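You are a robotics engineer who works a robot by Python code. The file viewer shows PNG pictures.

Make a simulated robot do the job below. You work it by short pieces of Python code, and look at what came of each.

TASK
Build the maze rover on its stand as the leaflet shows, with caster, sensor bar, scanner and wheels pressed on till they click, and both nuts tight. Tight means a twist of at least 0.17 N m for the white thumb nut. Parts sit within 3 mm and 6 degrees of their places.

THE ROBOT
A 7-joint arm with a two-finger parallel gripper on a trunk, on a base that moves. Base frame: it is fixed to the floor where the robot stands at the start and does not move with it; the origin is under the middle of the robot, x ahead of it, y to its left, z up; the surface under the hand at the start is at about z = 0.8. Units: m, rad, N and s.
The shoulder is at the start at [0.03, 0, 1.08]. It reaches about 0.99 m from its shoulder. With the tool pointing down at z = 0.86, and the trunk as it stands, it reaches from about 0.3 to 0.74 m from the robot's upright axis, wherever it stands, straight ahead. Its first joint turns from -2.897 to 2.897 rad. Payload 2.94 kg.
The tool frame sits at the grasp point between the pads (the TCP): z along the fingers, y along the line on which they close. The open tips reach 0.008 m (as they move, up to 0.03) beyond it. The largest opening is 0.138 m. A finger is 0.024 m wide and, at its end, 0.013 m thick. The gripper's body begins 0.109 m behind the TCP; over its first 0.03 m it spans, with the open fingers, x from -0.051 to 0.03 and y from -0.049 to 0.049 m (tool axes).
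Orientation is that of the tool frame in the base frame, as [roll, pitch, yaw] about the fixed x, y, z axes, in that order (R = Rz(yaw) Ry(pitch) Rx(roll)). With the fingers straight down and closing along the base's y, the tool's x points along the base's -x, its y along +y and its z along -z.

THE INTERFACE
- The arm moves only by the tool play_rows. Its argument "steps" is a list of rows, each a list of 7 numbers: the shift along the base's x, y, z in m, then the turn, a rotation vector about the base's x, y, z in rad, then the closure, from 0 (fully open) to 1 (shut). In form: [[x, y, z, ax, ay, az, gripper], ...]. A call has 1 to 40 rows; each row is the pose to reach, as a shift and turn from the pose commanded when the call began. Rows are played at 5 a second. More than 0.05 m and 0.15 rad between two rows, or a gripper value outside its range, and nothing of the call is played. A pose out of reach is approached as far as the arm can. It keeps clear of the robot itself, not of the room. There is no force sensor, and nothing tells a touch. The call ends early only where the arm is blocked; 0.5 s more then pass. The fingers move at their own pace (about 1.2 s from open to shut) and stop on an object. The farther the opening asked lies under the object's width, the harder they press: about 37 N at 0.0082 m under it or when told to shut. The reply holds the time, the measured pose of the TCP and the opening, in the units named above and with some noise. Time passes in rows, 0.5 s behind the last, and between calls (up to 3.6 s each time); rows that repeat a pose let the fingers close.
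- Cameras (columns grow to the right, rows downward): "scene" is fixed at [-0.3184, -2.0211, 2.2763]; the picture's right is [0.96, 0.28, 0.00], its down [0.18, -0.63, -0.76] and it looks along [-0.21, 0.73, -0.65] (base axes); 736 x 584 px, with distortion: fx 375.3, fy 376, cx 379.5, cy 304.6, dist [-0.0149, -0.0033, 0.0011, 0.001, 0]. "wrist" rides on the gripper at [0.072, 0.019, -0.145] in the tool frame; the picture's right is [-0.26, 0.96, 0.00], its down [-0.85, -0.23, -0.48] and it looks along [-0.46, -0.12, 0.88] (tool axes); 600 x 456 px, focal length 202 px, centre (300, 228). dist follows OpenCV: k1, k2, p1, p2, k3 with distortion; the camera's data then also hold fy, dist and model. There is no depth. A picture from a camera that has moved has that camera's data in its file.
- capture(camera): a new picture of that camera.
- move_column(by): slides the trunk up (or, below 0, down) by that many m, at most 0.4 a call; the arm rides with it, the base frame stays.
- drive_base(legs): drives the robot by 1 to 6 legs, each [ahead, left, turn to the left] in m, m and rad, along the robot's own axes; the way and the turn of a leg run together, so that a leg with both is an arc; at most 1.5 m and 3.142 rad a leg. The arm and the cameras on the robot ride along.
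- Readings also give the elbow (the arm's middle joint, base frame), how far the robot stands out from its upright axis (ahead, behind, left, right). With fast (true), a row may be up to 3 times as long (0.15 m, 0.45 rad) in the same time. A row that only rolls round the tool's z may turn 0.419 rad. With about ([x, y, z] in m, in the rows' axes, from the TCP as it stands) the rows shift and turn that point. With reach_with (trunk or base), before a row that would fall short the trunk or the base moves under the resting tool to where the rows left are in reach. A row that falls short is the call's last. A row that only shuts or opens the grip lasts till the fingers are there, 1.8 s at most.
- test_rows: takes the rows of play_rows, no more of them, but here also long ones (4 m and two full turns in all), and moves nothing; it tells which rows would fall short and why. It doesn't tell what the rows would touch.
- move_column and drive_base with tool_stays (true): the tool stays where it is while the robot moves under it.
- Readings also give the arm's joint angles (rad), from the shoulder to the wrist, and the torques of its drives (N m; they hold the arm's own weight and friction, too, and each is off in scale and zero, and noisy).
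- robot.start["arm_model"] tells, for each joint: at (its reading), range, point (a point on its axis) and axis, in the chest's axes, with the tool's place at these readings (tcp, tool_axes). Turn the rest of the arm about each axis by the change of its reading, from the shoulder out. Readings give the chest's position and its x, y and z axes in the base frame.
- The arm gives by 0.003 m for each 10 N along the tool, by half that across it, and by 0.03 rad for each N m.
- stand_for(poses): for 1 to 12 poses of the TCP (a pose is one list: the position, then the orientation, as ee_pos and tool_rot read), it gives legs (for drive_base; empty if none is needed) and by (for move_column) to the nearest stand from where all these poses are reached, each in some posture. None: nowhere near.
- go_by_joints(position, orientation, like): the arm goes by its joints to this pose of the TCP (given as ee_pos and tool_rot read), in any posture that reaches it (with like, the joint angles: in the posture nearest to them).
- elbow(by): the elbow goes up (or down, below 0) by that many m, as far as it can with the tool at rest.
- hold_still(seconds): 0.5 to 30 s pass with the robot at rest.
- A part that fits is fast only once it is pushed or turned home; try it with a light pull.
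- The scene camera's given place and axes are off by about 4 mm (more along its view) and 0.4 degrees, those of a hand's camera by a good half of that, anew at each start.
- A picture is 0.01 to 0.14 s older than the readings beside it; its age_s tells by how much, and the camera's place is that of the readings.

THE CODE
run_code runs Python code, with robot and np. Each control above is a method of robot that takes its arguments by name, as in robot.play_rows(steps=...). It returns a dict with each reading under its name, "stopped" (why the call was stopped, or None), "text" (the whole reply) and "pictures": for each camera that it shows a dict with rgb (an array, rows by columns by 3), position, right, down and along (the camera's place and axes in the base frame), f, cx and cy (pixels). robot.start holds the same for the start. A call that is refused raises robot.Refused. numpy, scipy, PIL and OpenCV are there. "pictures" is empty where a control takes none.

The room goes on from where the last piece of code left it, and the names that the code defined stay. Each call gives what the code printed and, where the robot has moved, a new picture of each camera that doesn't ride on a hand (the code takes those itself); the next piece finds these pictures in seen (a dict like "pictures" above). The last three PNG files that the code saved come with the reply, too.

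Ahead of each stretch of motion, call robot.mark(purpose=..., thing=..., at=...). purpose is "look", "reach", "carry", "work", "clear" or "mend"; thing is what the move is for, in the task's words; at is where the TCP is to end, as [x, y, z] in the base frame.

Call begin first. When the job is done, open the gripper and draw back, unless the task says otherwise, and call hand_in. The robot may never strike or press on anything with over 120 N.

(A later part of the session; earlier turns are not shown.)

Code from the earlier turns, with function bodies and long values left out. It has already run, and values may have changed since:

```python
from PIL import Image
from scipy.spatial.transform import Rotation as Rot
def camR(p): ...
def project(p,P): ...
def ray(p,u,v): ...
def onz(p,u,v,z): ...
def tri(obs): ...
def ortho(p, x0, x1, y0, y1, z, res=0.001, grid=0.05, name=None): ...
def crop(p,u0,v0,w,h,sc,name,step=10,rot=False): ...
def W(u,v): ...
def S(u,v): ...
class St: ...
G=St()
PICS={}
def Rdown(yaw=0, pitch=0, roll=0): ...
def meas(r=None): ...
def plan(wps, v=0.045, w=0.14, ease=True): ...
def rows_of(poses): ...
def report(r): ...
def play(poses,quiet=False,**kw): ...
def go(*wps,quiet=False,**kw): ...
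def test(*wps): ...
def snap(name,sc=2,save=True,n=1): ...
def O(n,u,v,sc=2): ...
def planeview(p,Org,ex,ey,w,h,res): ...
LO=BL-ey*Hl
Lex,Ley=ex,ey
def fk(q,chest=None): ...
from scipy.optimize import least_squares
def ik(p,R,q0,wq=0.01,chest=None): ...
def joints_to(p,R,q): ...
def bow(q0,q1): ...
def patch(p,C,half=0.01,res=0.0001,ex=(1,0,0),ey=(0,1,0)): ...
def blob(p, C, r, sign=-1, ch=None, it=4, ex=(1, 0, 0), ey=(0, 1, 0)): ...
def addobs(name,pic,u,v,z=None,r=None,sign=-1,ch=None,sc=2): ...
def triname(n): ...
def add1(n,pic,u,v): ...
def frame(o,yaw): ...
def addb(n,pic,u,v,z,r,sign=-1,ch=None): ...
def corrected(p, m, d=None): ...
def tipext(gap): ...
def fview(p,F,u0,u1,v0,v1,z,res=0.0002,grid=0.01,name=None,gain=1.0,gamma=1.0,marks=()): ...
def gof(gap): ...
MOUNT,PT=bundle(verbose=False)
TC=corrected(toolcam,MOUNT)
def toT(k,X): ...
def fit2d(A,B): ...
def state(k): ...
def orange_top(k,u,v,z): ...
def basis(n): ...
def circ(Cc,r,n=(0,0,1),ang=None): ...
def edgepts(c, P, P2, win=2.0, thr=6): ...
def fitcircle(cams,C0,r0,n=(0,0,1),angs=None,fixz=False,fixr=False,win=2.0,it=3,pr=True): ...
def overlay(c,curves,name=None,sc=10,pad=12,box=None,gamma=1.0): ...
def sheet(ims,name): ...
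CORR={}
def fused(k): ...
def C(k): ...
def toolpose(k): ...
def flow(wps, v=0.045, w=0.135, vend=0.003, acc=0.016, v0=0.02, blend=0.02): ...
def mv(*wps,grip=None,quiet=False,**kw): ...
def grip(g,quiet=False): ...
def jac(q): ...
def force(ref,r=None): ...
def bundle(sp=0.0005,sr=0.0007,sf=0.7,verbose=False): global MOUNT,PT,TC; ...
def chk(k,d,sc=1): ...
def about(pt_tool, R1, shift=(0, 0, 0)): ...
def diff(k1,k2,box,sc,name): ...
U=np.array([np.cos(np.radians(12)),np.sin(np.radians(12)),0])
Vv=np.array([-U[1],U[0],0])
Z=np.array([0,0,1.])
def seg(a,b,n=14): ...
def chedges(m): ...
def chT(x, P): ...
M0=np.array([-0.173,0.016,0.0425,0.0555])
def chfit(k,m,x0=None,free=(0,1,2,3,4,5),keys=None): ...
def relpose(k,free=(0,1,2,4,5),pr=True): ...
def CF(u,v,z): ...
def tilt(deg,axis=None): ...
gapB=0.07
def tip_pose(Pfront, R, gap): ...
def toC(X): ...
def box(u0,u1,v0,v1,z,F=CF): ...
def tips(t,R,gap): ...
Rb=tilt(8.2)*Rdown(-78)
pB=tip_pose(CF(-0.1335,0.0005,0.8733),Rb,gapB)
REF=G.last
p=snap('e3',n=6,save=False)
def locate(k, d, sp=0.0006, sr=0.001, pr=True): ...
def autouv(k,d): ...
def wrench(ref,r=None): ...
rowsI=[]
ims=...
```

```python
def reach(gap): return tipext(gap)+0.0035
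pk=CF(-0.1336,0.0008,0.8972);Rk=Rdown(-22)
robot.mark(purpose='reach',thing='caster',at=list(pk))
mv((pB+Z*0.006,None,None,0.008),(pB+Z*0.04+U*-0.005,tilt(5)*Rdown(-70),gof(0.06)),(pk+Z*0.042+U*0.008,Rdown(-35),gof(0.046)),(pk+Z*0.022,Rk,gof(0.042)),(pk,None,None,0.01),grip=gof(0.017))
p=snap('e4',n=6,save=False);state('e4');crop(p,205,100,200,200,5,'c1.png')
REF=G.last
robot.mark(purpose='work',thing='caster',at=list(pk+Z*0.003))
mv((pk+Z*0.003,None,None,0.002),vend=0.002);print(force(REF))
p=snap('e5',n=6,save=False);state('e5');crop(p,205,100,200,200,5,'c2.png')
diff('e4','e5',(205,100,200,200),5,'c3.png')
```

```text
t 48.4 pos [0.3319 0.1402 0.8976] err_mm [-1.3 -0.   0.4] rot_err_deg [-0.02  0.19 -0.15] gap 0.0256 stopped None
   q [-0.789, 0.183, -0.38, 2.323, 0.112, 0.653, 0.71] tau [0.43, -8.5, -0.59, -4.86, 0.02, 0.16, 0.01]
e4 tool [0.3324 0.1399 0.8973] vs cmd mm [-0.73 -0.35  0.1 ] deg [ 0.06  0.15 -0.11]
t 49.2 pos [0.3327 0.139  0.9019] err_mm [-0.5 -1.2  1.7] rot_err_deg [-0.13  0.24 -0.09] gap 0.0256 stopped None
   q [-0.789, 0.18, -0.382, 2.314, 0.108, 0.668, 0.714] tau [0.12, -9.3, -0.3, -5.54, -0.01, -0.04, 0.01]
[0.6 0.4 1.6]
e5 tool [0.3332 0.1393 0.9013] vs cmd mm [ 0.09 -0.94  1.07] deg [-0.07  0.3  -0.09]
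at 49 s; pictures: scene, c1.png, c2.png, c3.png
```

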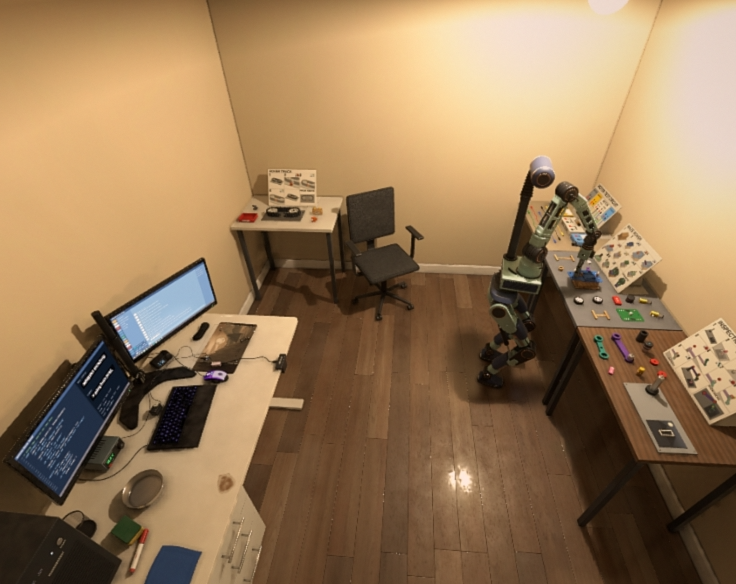

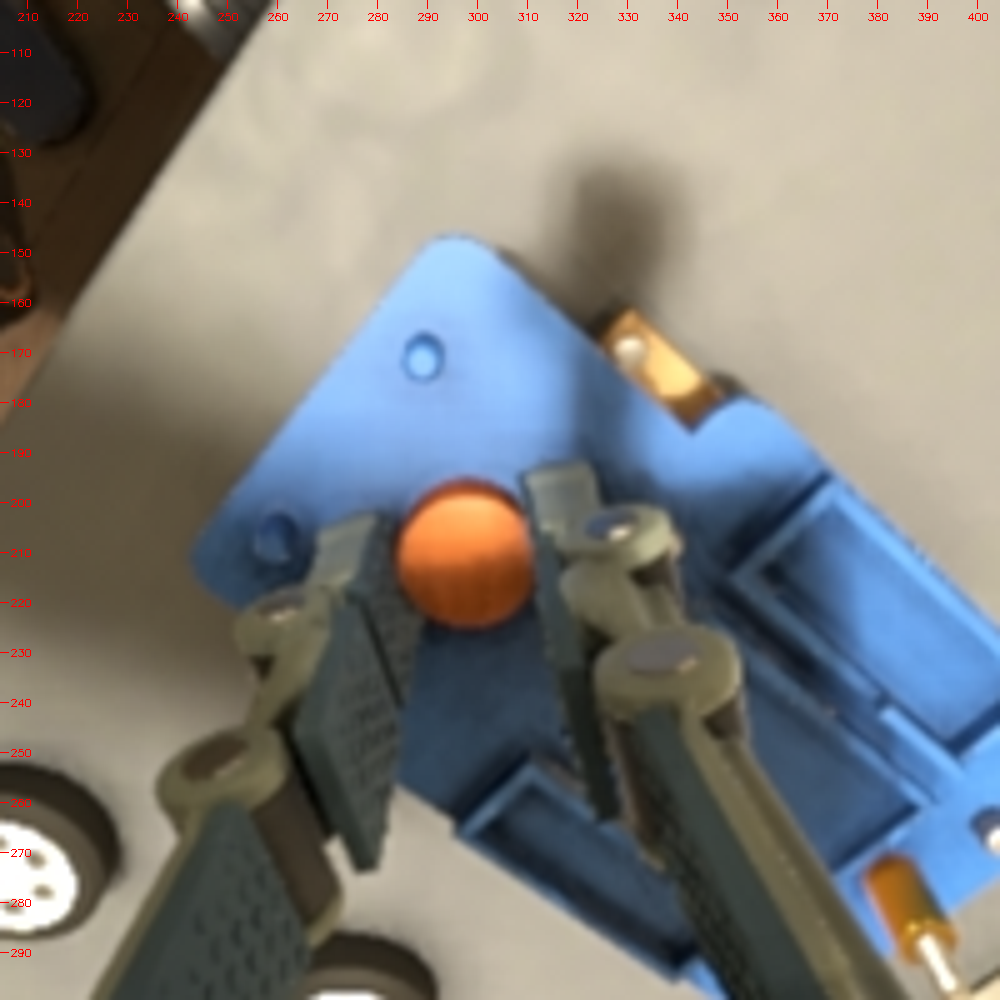

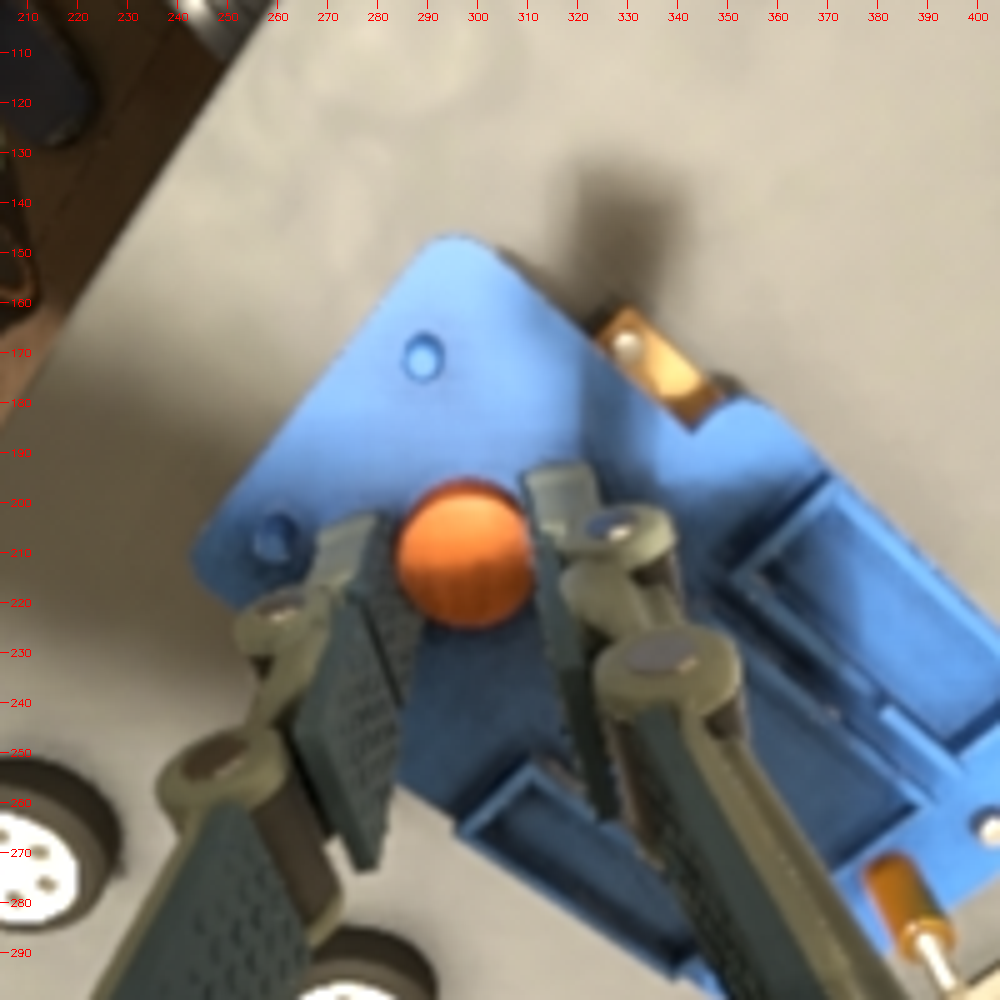

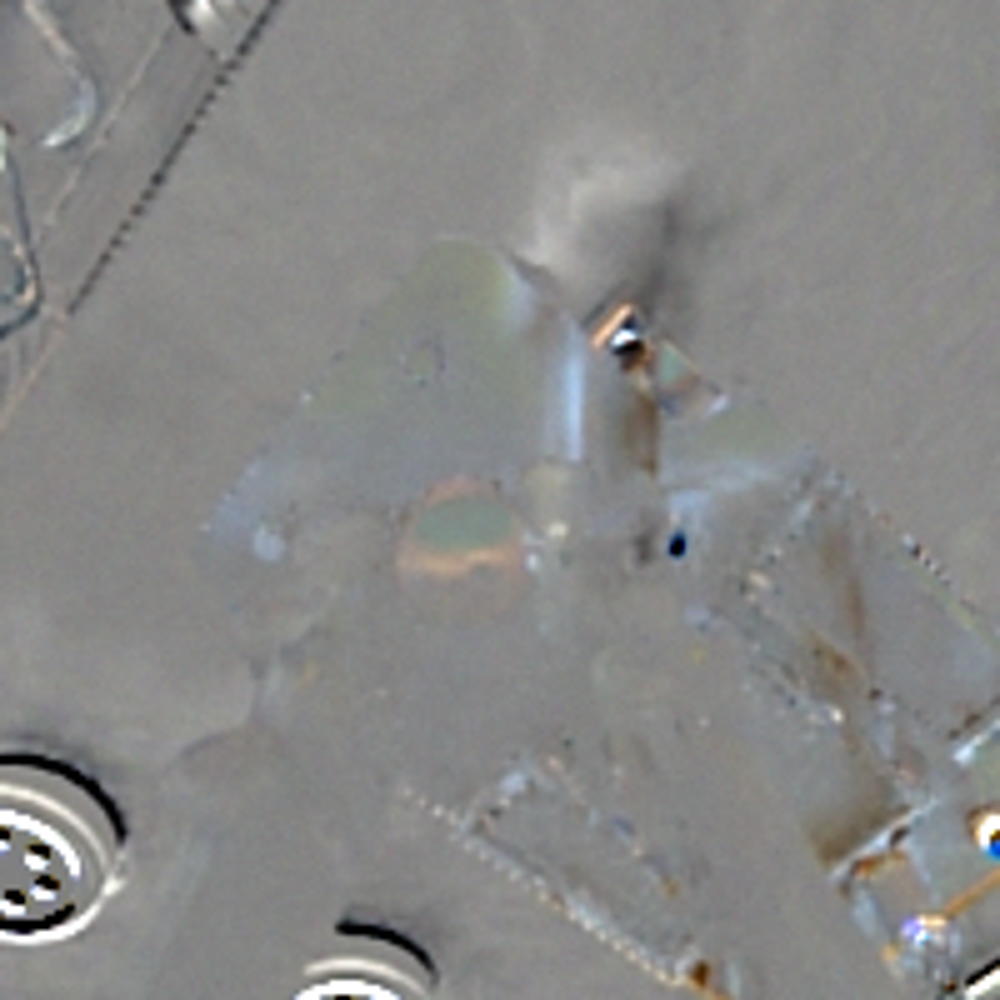

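```python
bm=(PT['bar1']+PT['bar2'])/2;bd=PT['bar2']-PT['bar1'];byaw=np.degrees(np.arctan2(bd[1],bd[0]))-90
BF=frame(bm,byaw);print(bm,byaw,np.linalg.norm(bd))
ims=[]
for k in ('d1','d3','b3','d9','e4'):
    ims.append(fview(C(k),BF,-0.022,0.016,-0.05,0.05,0.81,res=0.0001,grid=0.01,gamma=0.6))
Image.fromarray(np.concatenate(ims[:3],0)).save('o.png')
Image.fromarray(np.concatenate(ims[3:],0)).save('o2.png')
Image.fromarray(PICS['e4']['rgb']).resize((1200,912),Image.LANCZOS).save('c1.png')
```

```text
[0.44564689 0.30906059 0.80998855] -6.688017235515105 0.04400201119242692
at 49 s; pictures: o.png, o2.png, c1.png
```

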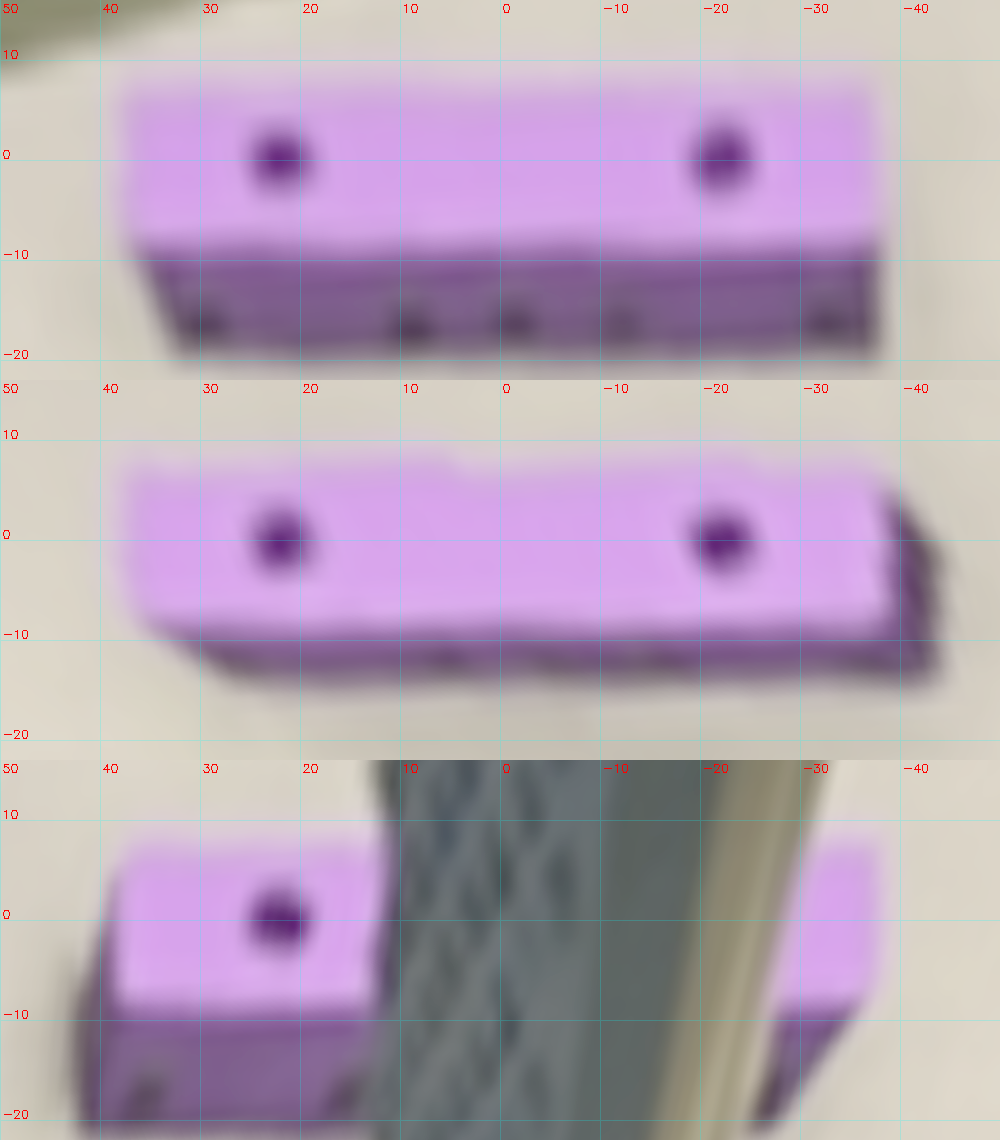

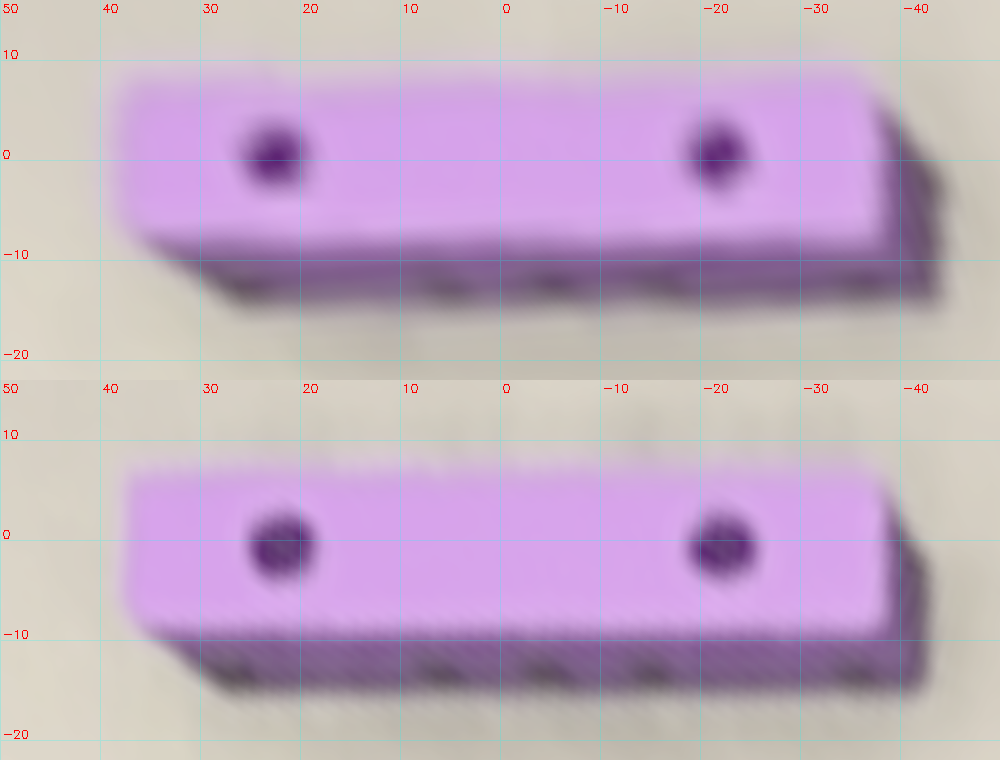

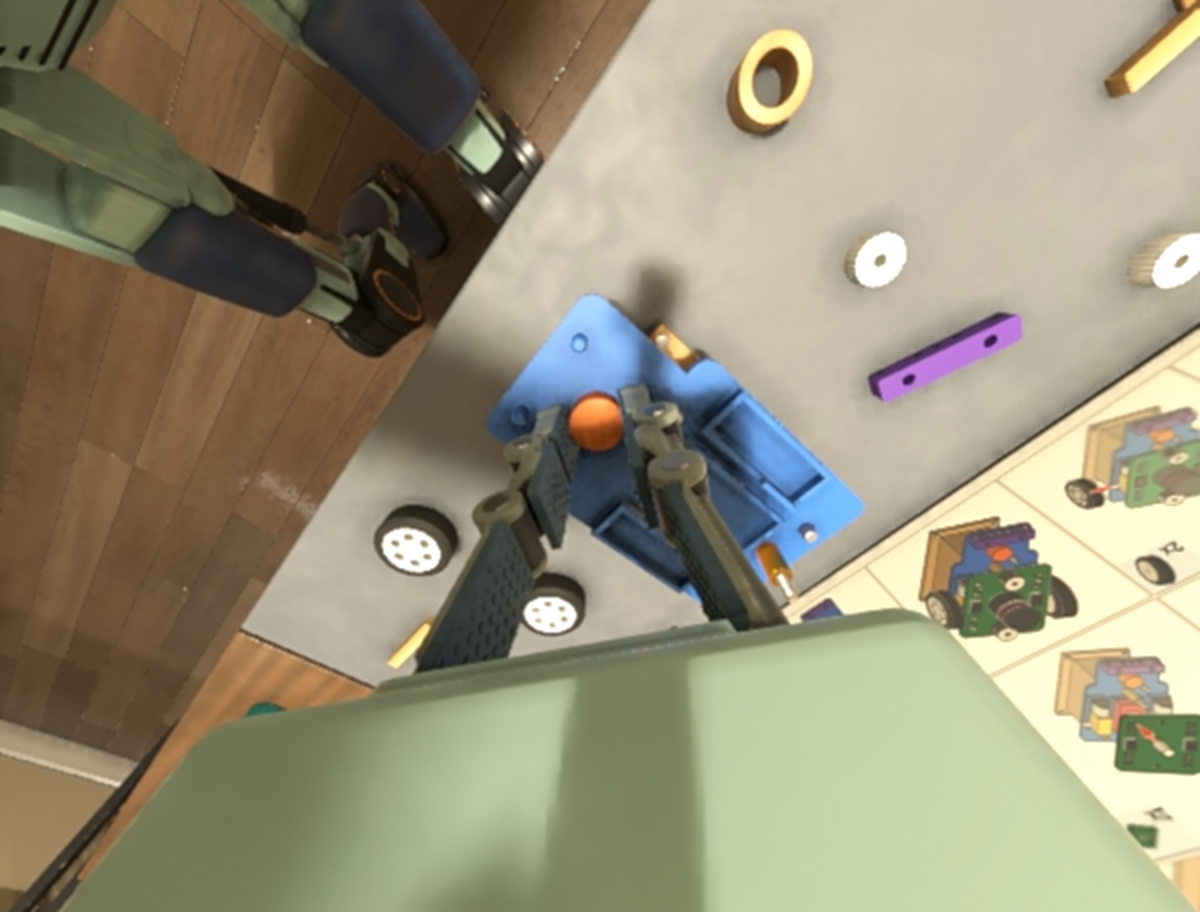

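```python
robot.mark(purpose='clear',thing='caster',at=list(pk+Z*0.04))
mv((pk-Z*0.0003,None,None,0.002),vend=0.002,grip=gof(0.04),quiet=True)
pb=BF(0,-0.0275,0.8352);Rbar=Rdown(byaw-90)
robot.mark(purpose='reach',thing='sensor bar',at=list(pb))
mv((pk+Z*0.025,Rk,None,0.02),(pk+Z*0.045+[0.005,0.03,0],Rdown(-35)),(pb+[-0.02,-0.02,0.085],Rdown(-85),gof(0.034)),(pb+Z*0.025,Rbar,None,0.03))
p=snap('f1',n=8);state('f1')
c=C('f1');fview(c,BF,-0.03,0.03,-0.06,0.06,0.81,res=0.0001,grid=0.01,gamma=0.8,name='o.png');
```

```text
t 53.4 pos [0.443  0.2806 0.86  ] err_mm [ 0.6 -1.1 -0.2] rot_err_deg [-0.27  0.18  0.17] gap 0.035 stopped None
   q [-0.969, 0.653, -0.49, 1.77, 0.394, 0.824, 1.976] tau [0.23, -15.65, -2.43, -5.49, 0.1, -0.02, -0.08]
f1 tool [0.4425 0.2809 0.8609] vs cmd mm [ 0.07 -0.88  0.69] deg [-0.29  0.11  0.15]
at 53 s; pictures: scene, f1.png, o.png
```

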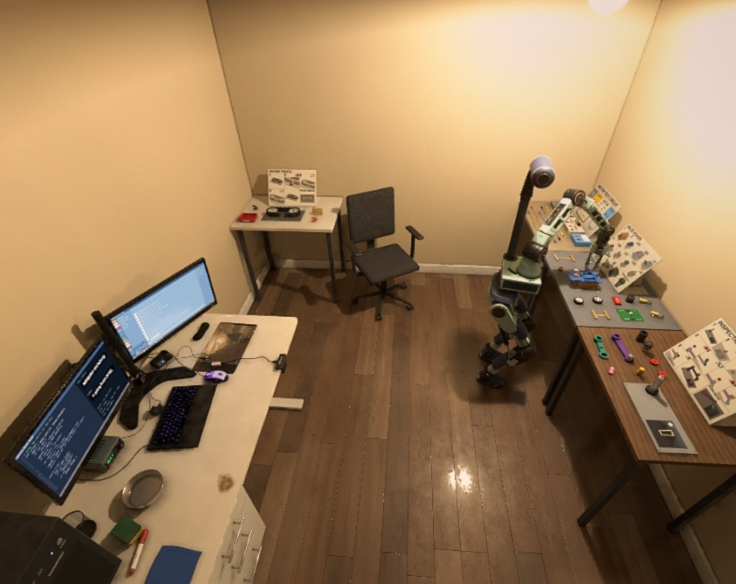

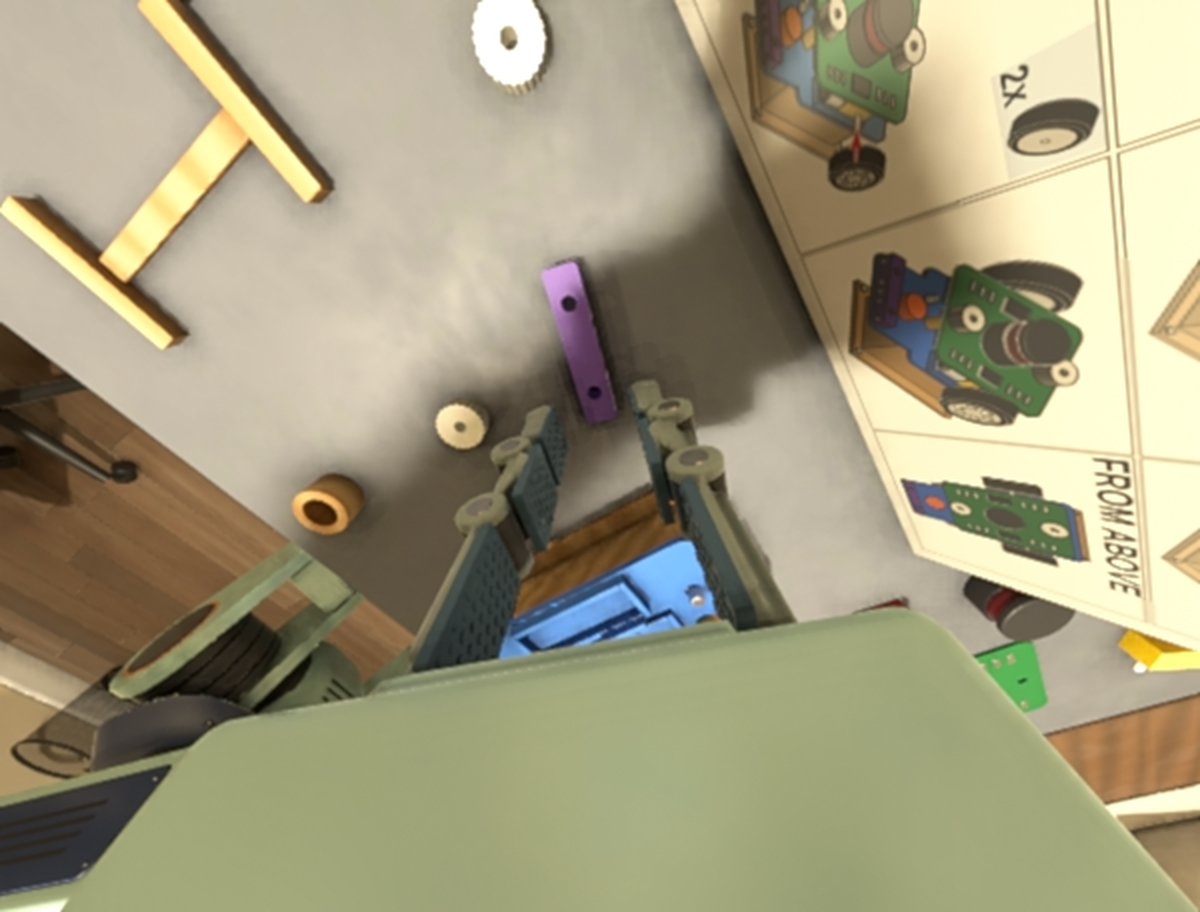

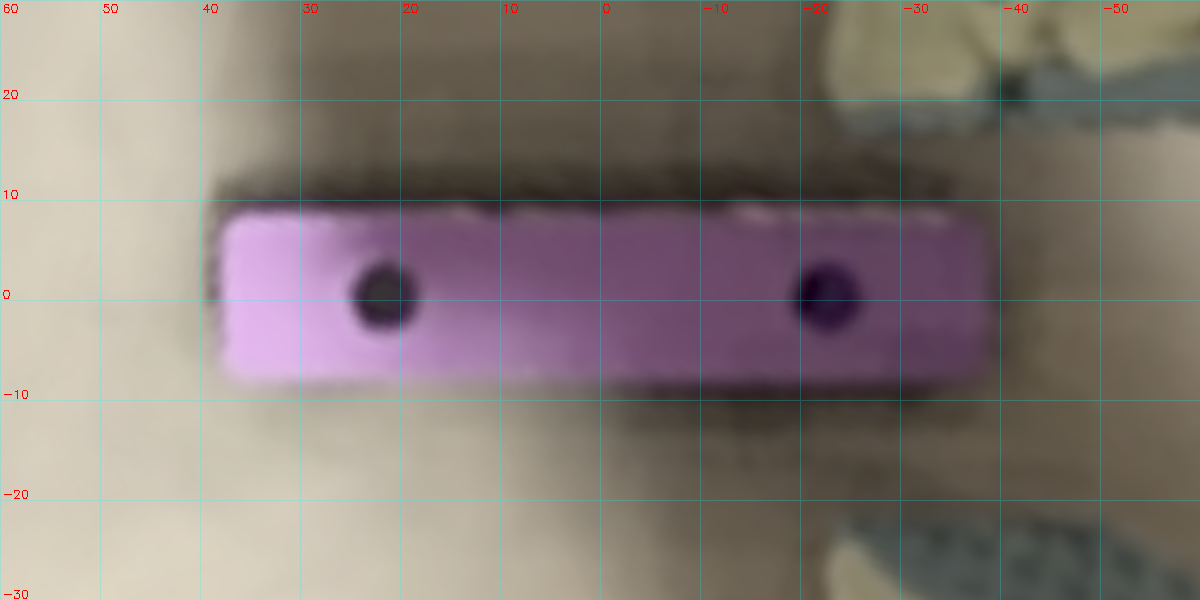

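```python
Image.fromarray(planeview(C('f1'),LO+Lex*0.10+Ley*0.195,Lex,Ley,0.31,0.11,0.0002)).save('c2.png')
mv((pb+[0.0003,0,0],None,None,0.012),grip=gof(0.006));print(force(G.last))
p=snap('f2',n=8,save=False);state('f2');c=C('f2')
BH=[toT('f2',fitcircle([c],BF(0,s*0.022,0.81),0.0033,fixz=True)[0]) for s in(-1,1)];print(np.round(np.array(BH)*1000,2))
crop(p,240,100,120,150,7,'c1.png')
```

```text
t 55.0 pos [0.4437 0.2812 0.8349] err_mm [ 1.  -0.5 -0.3] rot_err_deg [-0.27  0.18  0.17] gap 0.0161 stopped None
   q [-0.951, 0.698, -0.466, 1.773, 0.421, 0.775, 1.957] tau [0.3, -15.82, -2.48, -5.27, 0.03, 0.05, -0.06]
[0. 0. 0.]
f2 tool [0.4438 0.2815 0.8347] vs cmd mm [ 1.07 -0.29 -0.48] deg [-0.23  0.09  0.25]
circle [0.4443 0.2868 0.81  ] dia 0.0067 med px 0.17 n 53
circle [0.4491 0.3304 0.81  ] dia 0.0068 med px 0.01 n 62
[[ 5.43 -0.13 24.69]
 [49.29 -0.22 24.51]]
at 55 s; pictures: scene, c2.png, c1.png
```

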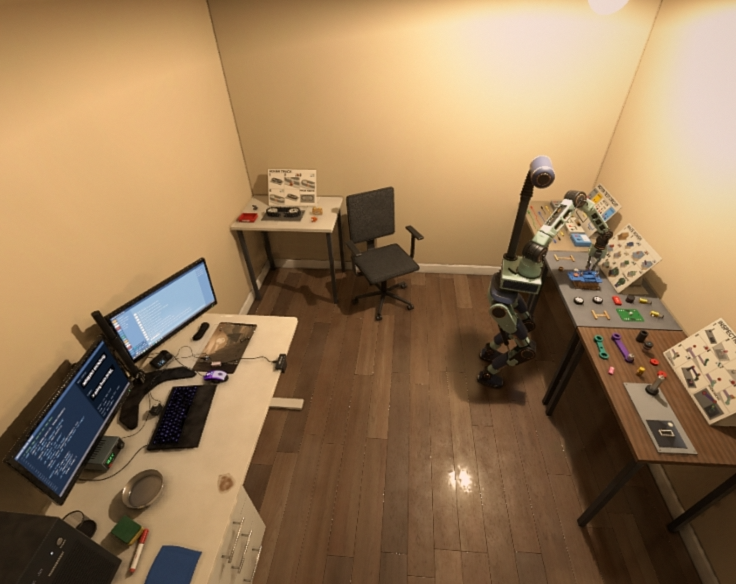

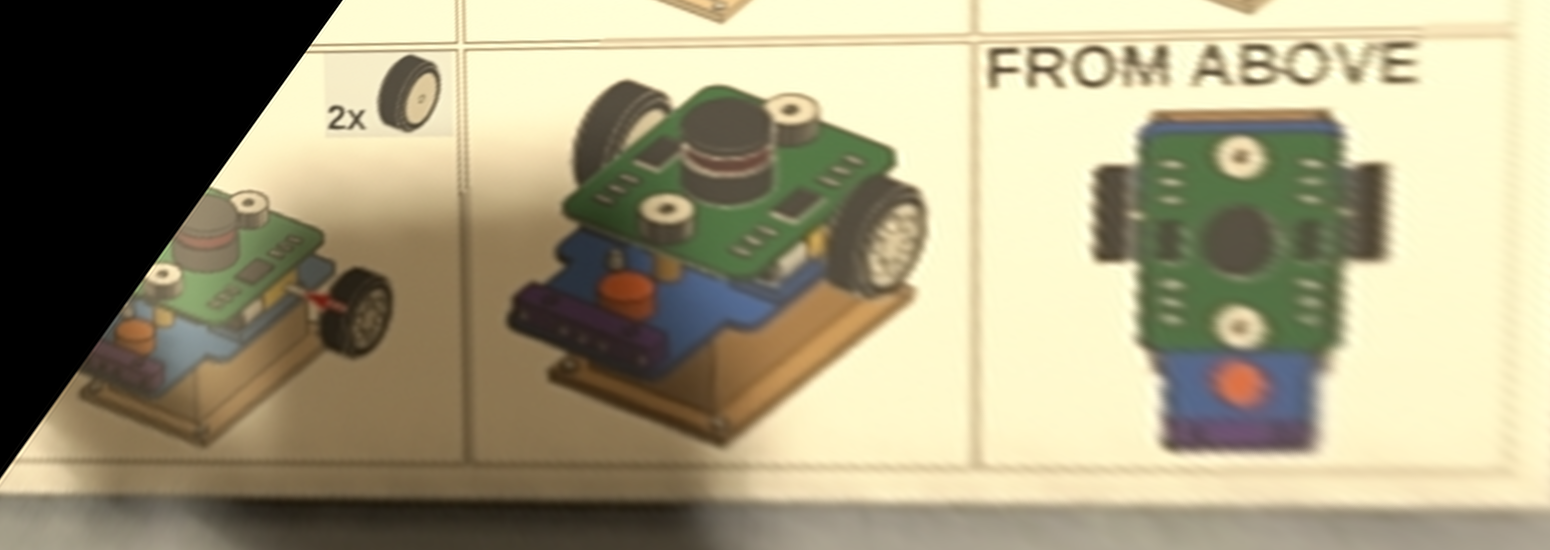

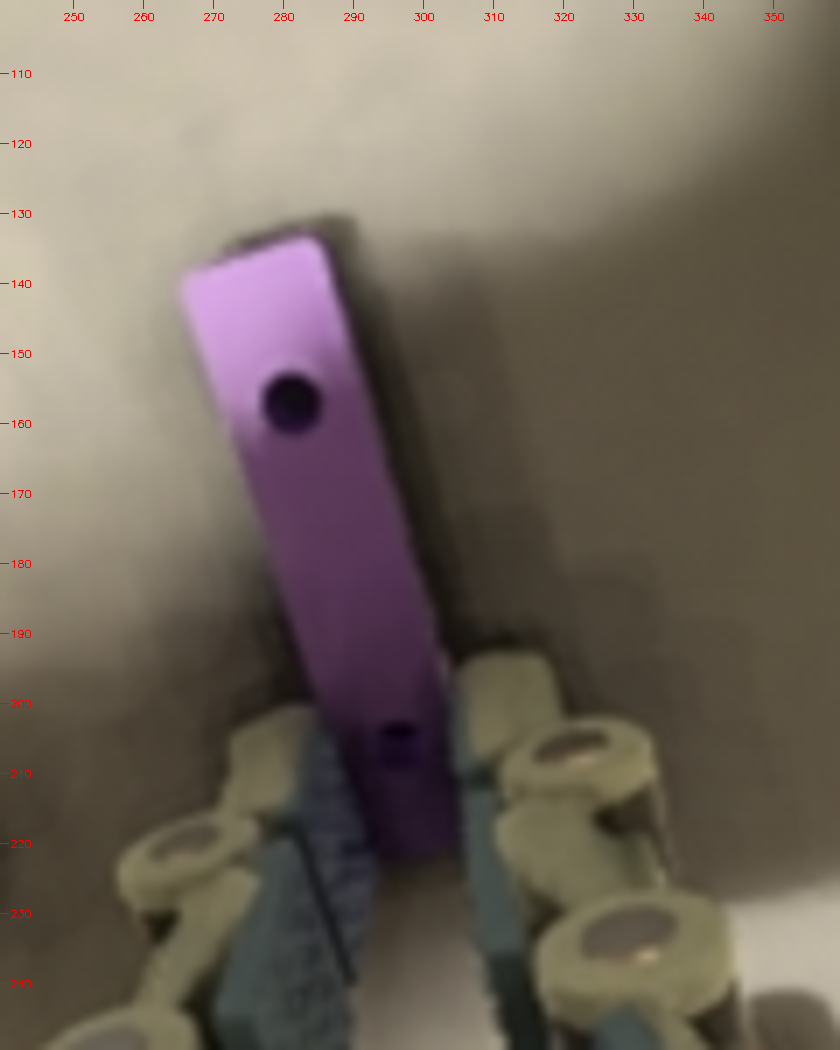

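```python
Rp=Rdown(-78)
pm=(PT['pegL']+PT['pegR'])/2;BHm=(BH[0]+BH[1])/2
pt=pm-Rp.apply(BHm);pt[2]=0.8605+0.0346;print(pt)
robot.mark(purpose='carry',thing='sensor bar',at=list(pt))
mv((G.p+Z*0.03,None,None,0.02),(np.array([0.39,0.27,0.915]),Rdown(-90)),(pt+U*-0.018+Vv*0.09+Z*0.028,Rp),(pt+U*-0.017+Vv*0.012+Z*0.022,Rp,None,0.03))
p=snap('f3',n=8);state('f3');crop(p,240,100,160,170,6,'c1.png')
```

```text
[0.31090135 0.10743524 0.8951    ]
t 58.5 pos [0.2917 0.116  0.9173] err_mm [-0.1  0.4  0.2] rot_err_deg [ 0.13 -0.07 -0.07] gap 0.0161 stopped None
   q [-0.414, 0.016, 0.005, 2.447, 0.002, 0.677, 1.78] tau [0.31, -6.52, 0.42, -5.28, 0.07, -0.04, 0.0]
f3 tool [0.2921 0.1161 0.9171] vs cmd mm [ 0.33  0.47 -0.  ] deg [ 0.14 -0.09 -0.06]
at 58 s; pictures: scene, f3.png, c1.png
```

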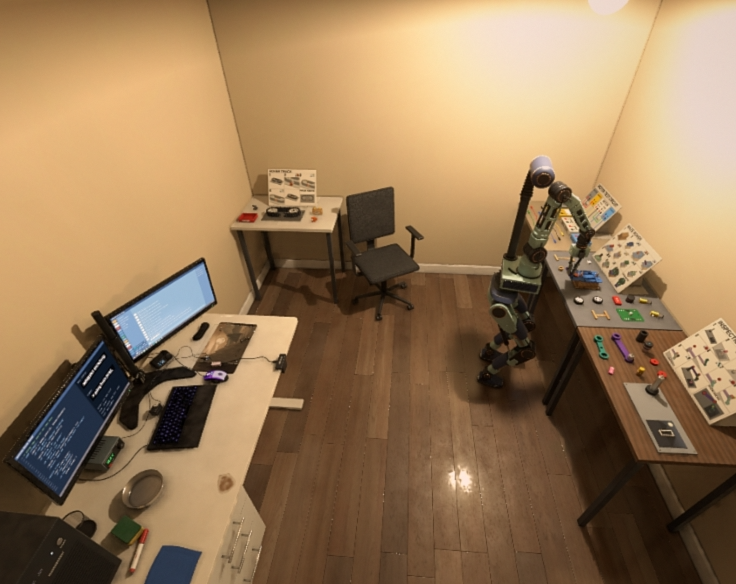

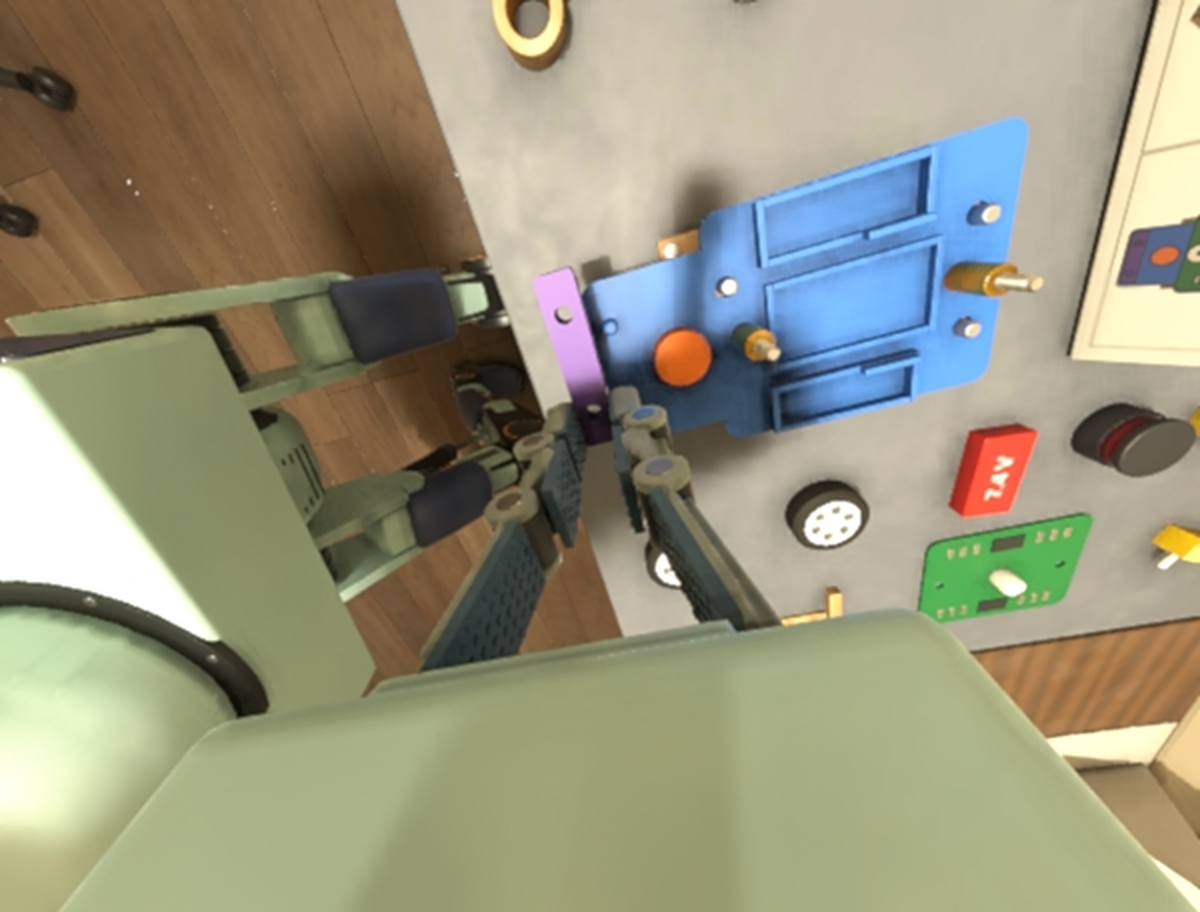

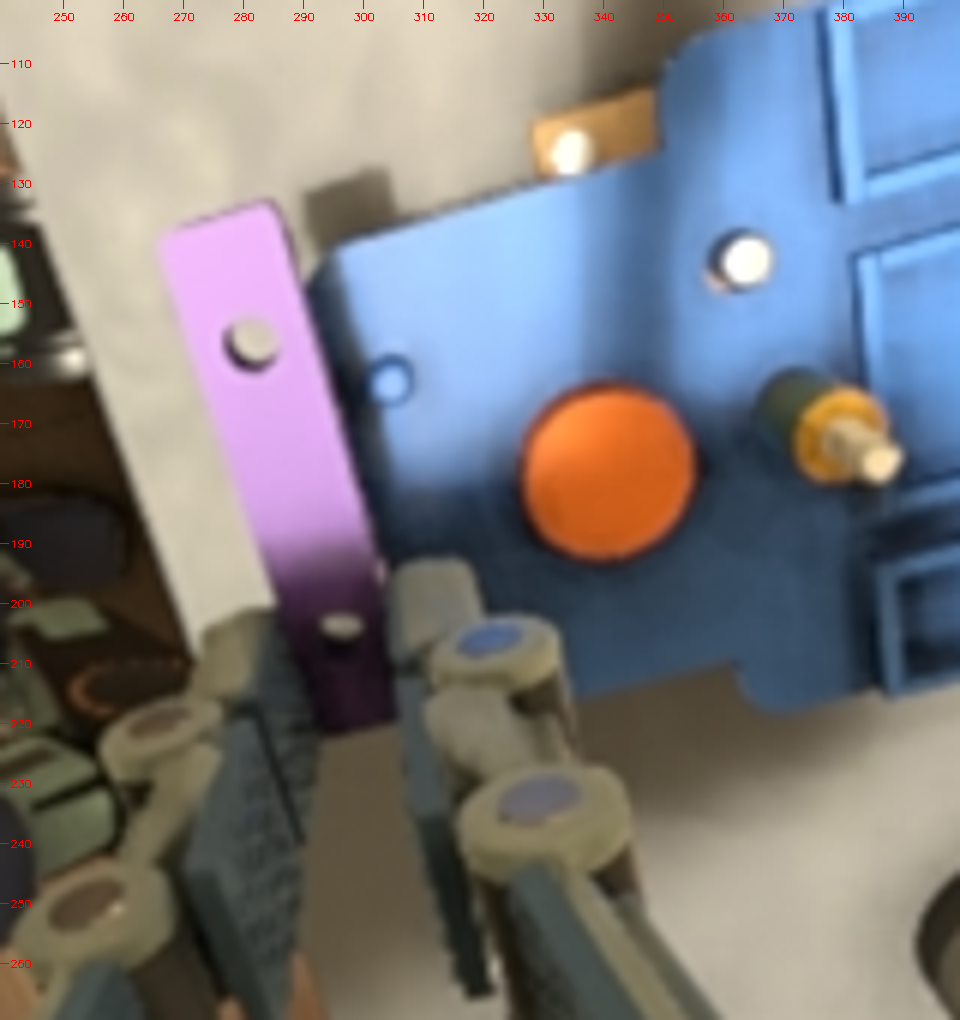

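```python
c=C('f3');tt,RR=toolpose('f3')
pl_=blob(c,onz(c,304.7,163.3,0.870),0.002,1);print('pegL',np.round(toC(pl_)*1000,2),np.round(toC(PT['pegL'])*1000,2))
X,_=fitcircle([c],CF(-0.1335,0.0005,0.8725),0.013,fixz=True,fixr=True,angs=[np.r_[-110:40:5]]);print('caster',np.round(toC(X)*1000,2))
x,e=chfit('f3',M0,free=(0,1,5),keys=['fl','rear','wl','rr']);print(np.round(x[:2]*1000,2),np.degrees(x[5]))
for n in('pinN','pinFL','pinFR'): print(n,np.round((blob(c,PT[n],0.003,1)-PT[n])*1000,2))
d=pl_-(tt+RR.apply(BH[1]));print('move',np.round(d*1000,2),'cmd->',G.p[:2]+d[:2],pt[:2])
```

```text
pegL [-162.37   20.99  870.  ] [-162.33   22.85  870.16]
circle [0.3345 0.1384 0.8725] dia 0.026 med px 0.05 n 32
caster [-132.7    -1.24  872.5 ]
[ 0.64 -0.94] 0.34202495339693184
pinN [ 0.77 -0.34  0.  ]
pinFL [ 1.33 -0.29  0.  ]
pinFR [ 1.33 -0.67  0.  ]
move [ 19.08 -10.36 -22.69] cmd-> [0.31086185 0.10527402] [0.31090135 0.10743524]
at 58 s; pictures: none, as the robot has not moved
```

```python
Rp=Rdown(-77.7)
pt=pl_-Rp.apply(BH[1]);pt[2]=0.8951
mv((pt+Z*0.017,Rp,None,0.012),(pt+Z*0.0118,None,None,0.004),vend=0.002)
p=snap('f4',n=8,save=False);tt,RR=state('f4');c=C('f4')
X,_=fitcircle([c],CF(-0.133,-0.001,0.8725),0.013,fixz=True,fixr=True,angs=[np.r_[-60:40:5]]);print('caster',np.round(toC(X)*1000,2))
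overlay(c,[circ(pl_,0.002),circ(tt+RR.apply(BH[1]),0.0034),circ(tt+RR.apply(BH[1]+[0,0,0.01]),0.0034)],'o.png',sc=16,box=(260,135,345,205),gamma=0.8);
print(np.round((pl_-(tt+RR.apply(BH[1])))*1000,2))
```

```text
t 59.5 pos [0.3111 0.1059 0.9072] err_mm [-0.4  0.   0.3] rot_err_deg [ 0.02  0.16 -0.03] gap 0.0161 stopped None
   q [-0.382, 0.079, -0.021, 2.412, 0.003, 0.653, 1.712] tau [0.18, -8.23, 0.45, -5.23, -0.01, -0.14, 0.06]
f4 tool [0.3116 0.1055 0.9075] vs cmd mm [ 0.03 -0.41  0.57] deg [0.04 0.14 0.04]
circle [0.3338 0.1375 0.8725] dia 0.026 med px 0.1 n 22
caster [-133.55   -1.99  872.5 ]
[  0.07   0.4  -13.02]
at 60 s; pictures: scene, o.png
```

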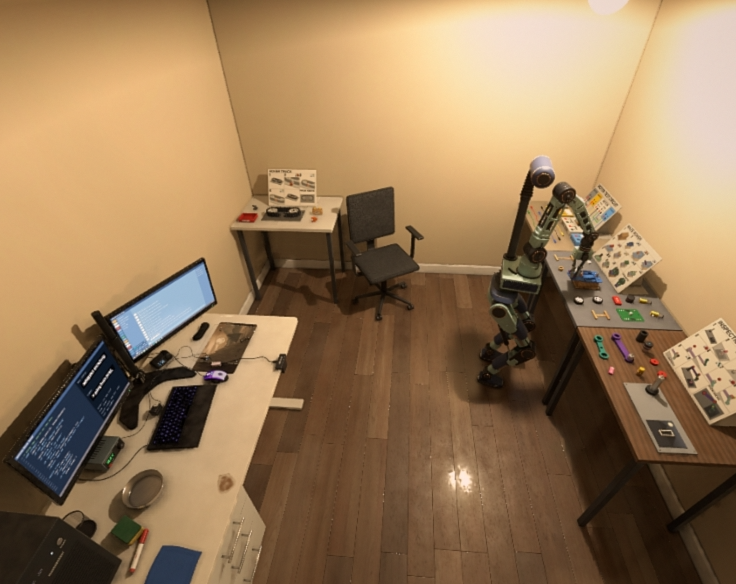

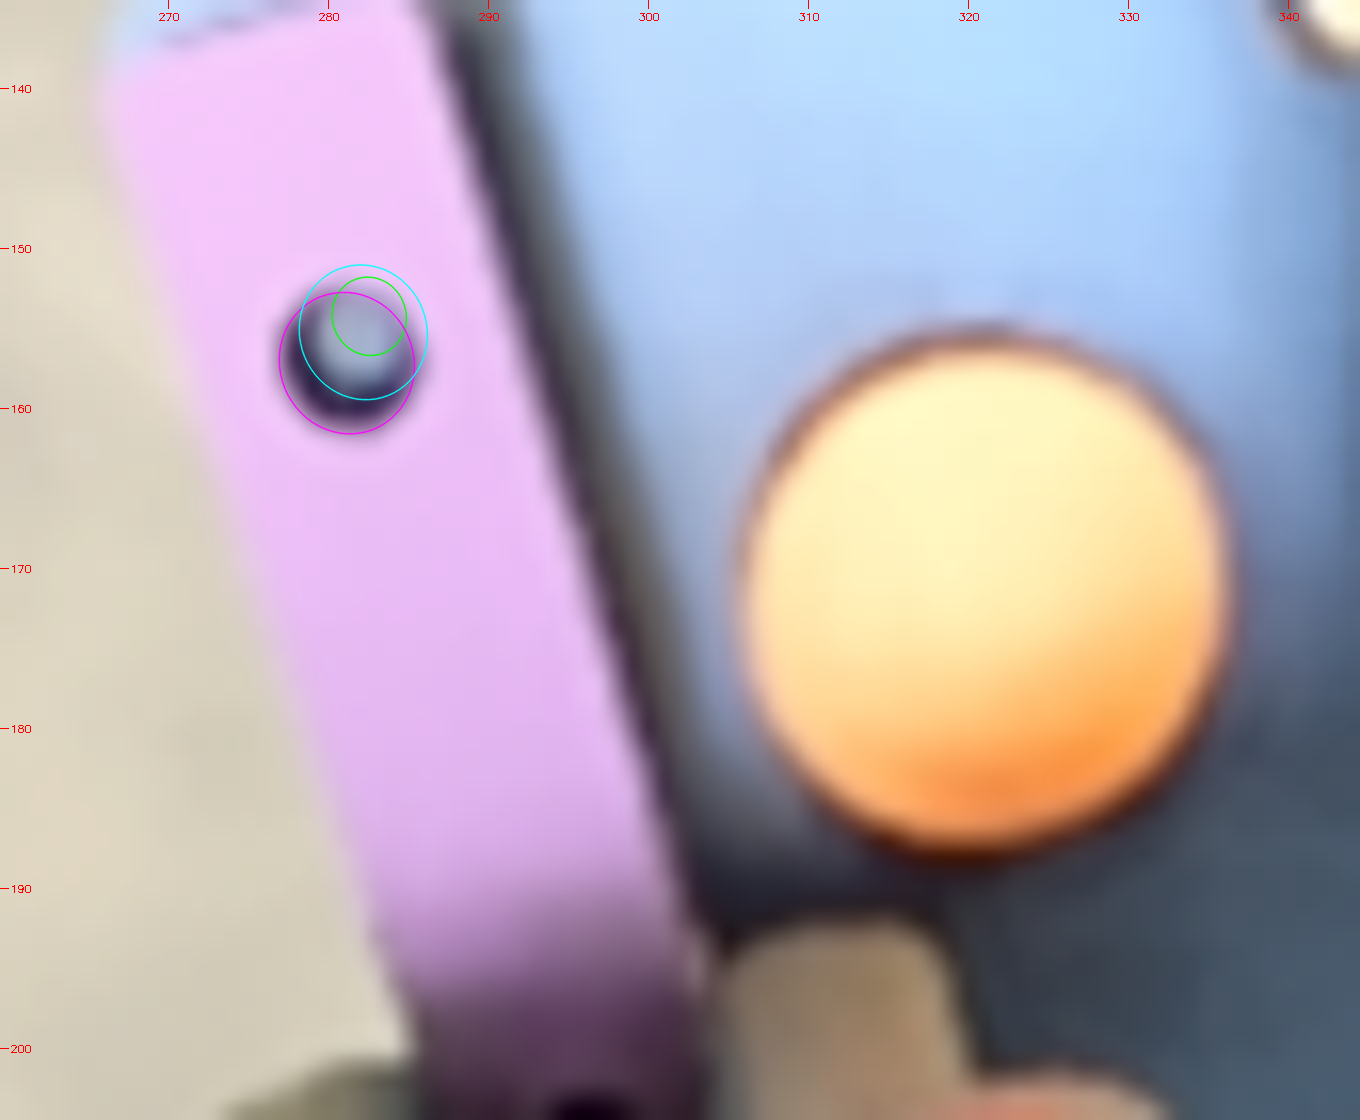

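```python
REF=G.last
pt=pt+U*-0.0005+Vv*-0.0004
robot.mark(purpose='work',thing='sensor bar',at=list(pt))
mv((pt-Z*0.0005,None,None,0.003),vend=0.002);print(force(REF))
p=snap('f5',n=8,save=False);tt,RR=state('f5');crop(p,250,40,280,200,5,'c1.png')
crop(PICS['f4'],250,40,280,200,5,'c2.png')
```

```text
t 60.8 pos [0.3106 0.1062 0.8962] err_mm [-0.5  0.8  1.6] rot_err_deg [ 0.11 -0.48  0.2 ] gap 0.0161 stopped None
   q [-0.38, 0.098, -0.021, 2.431, 0.003, 0.604, 1.71] tau [1.76, -5.93, -0.81, -3.37, -0.29, 0.23, 0.0]
[-0.2 -2.9 -5.9]
f5 tool [0.3111 0.1059 0.8969] vs cmd mm [-0.03  0.57  2.34] deg [ 0.13 -0.52  0.26]
at 61 s; pictures: scene, c1.png, c2.png
```

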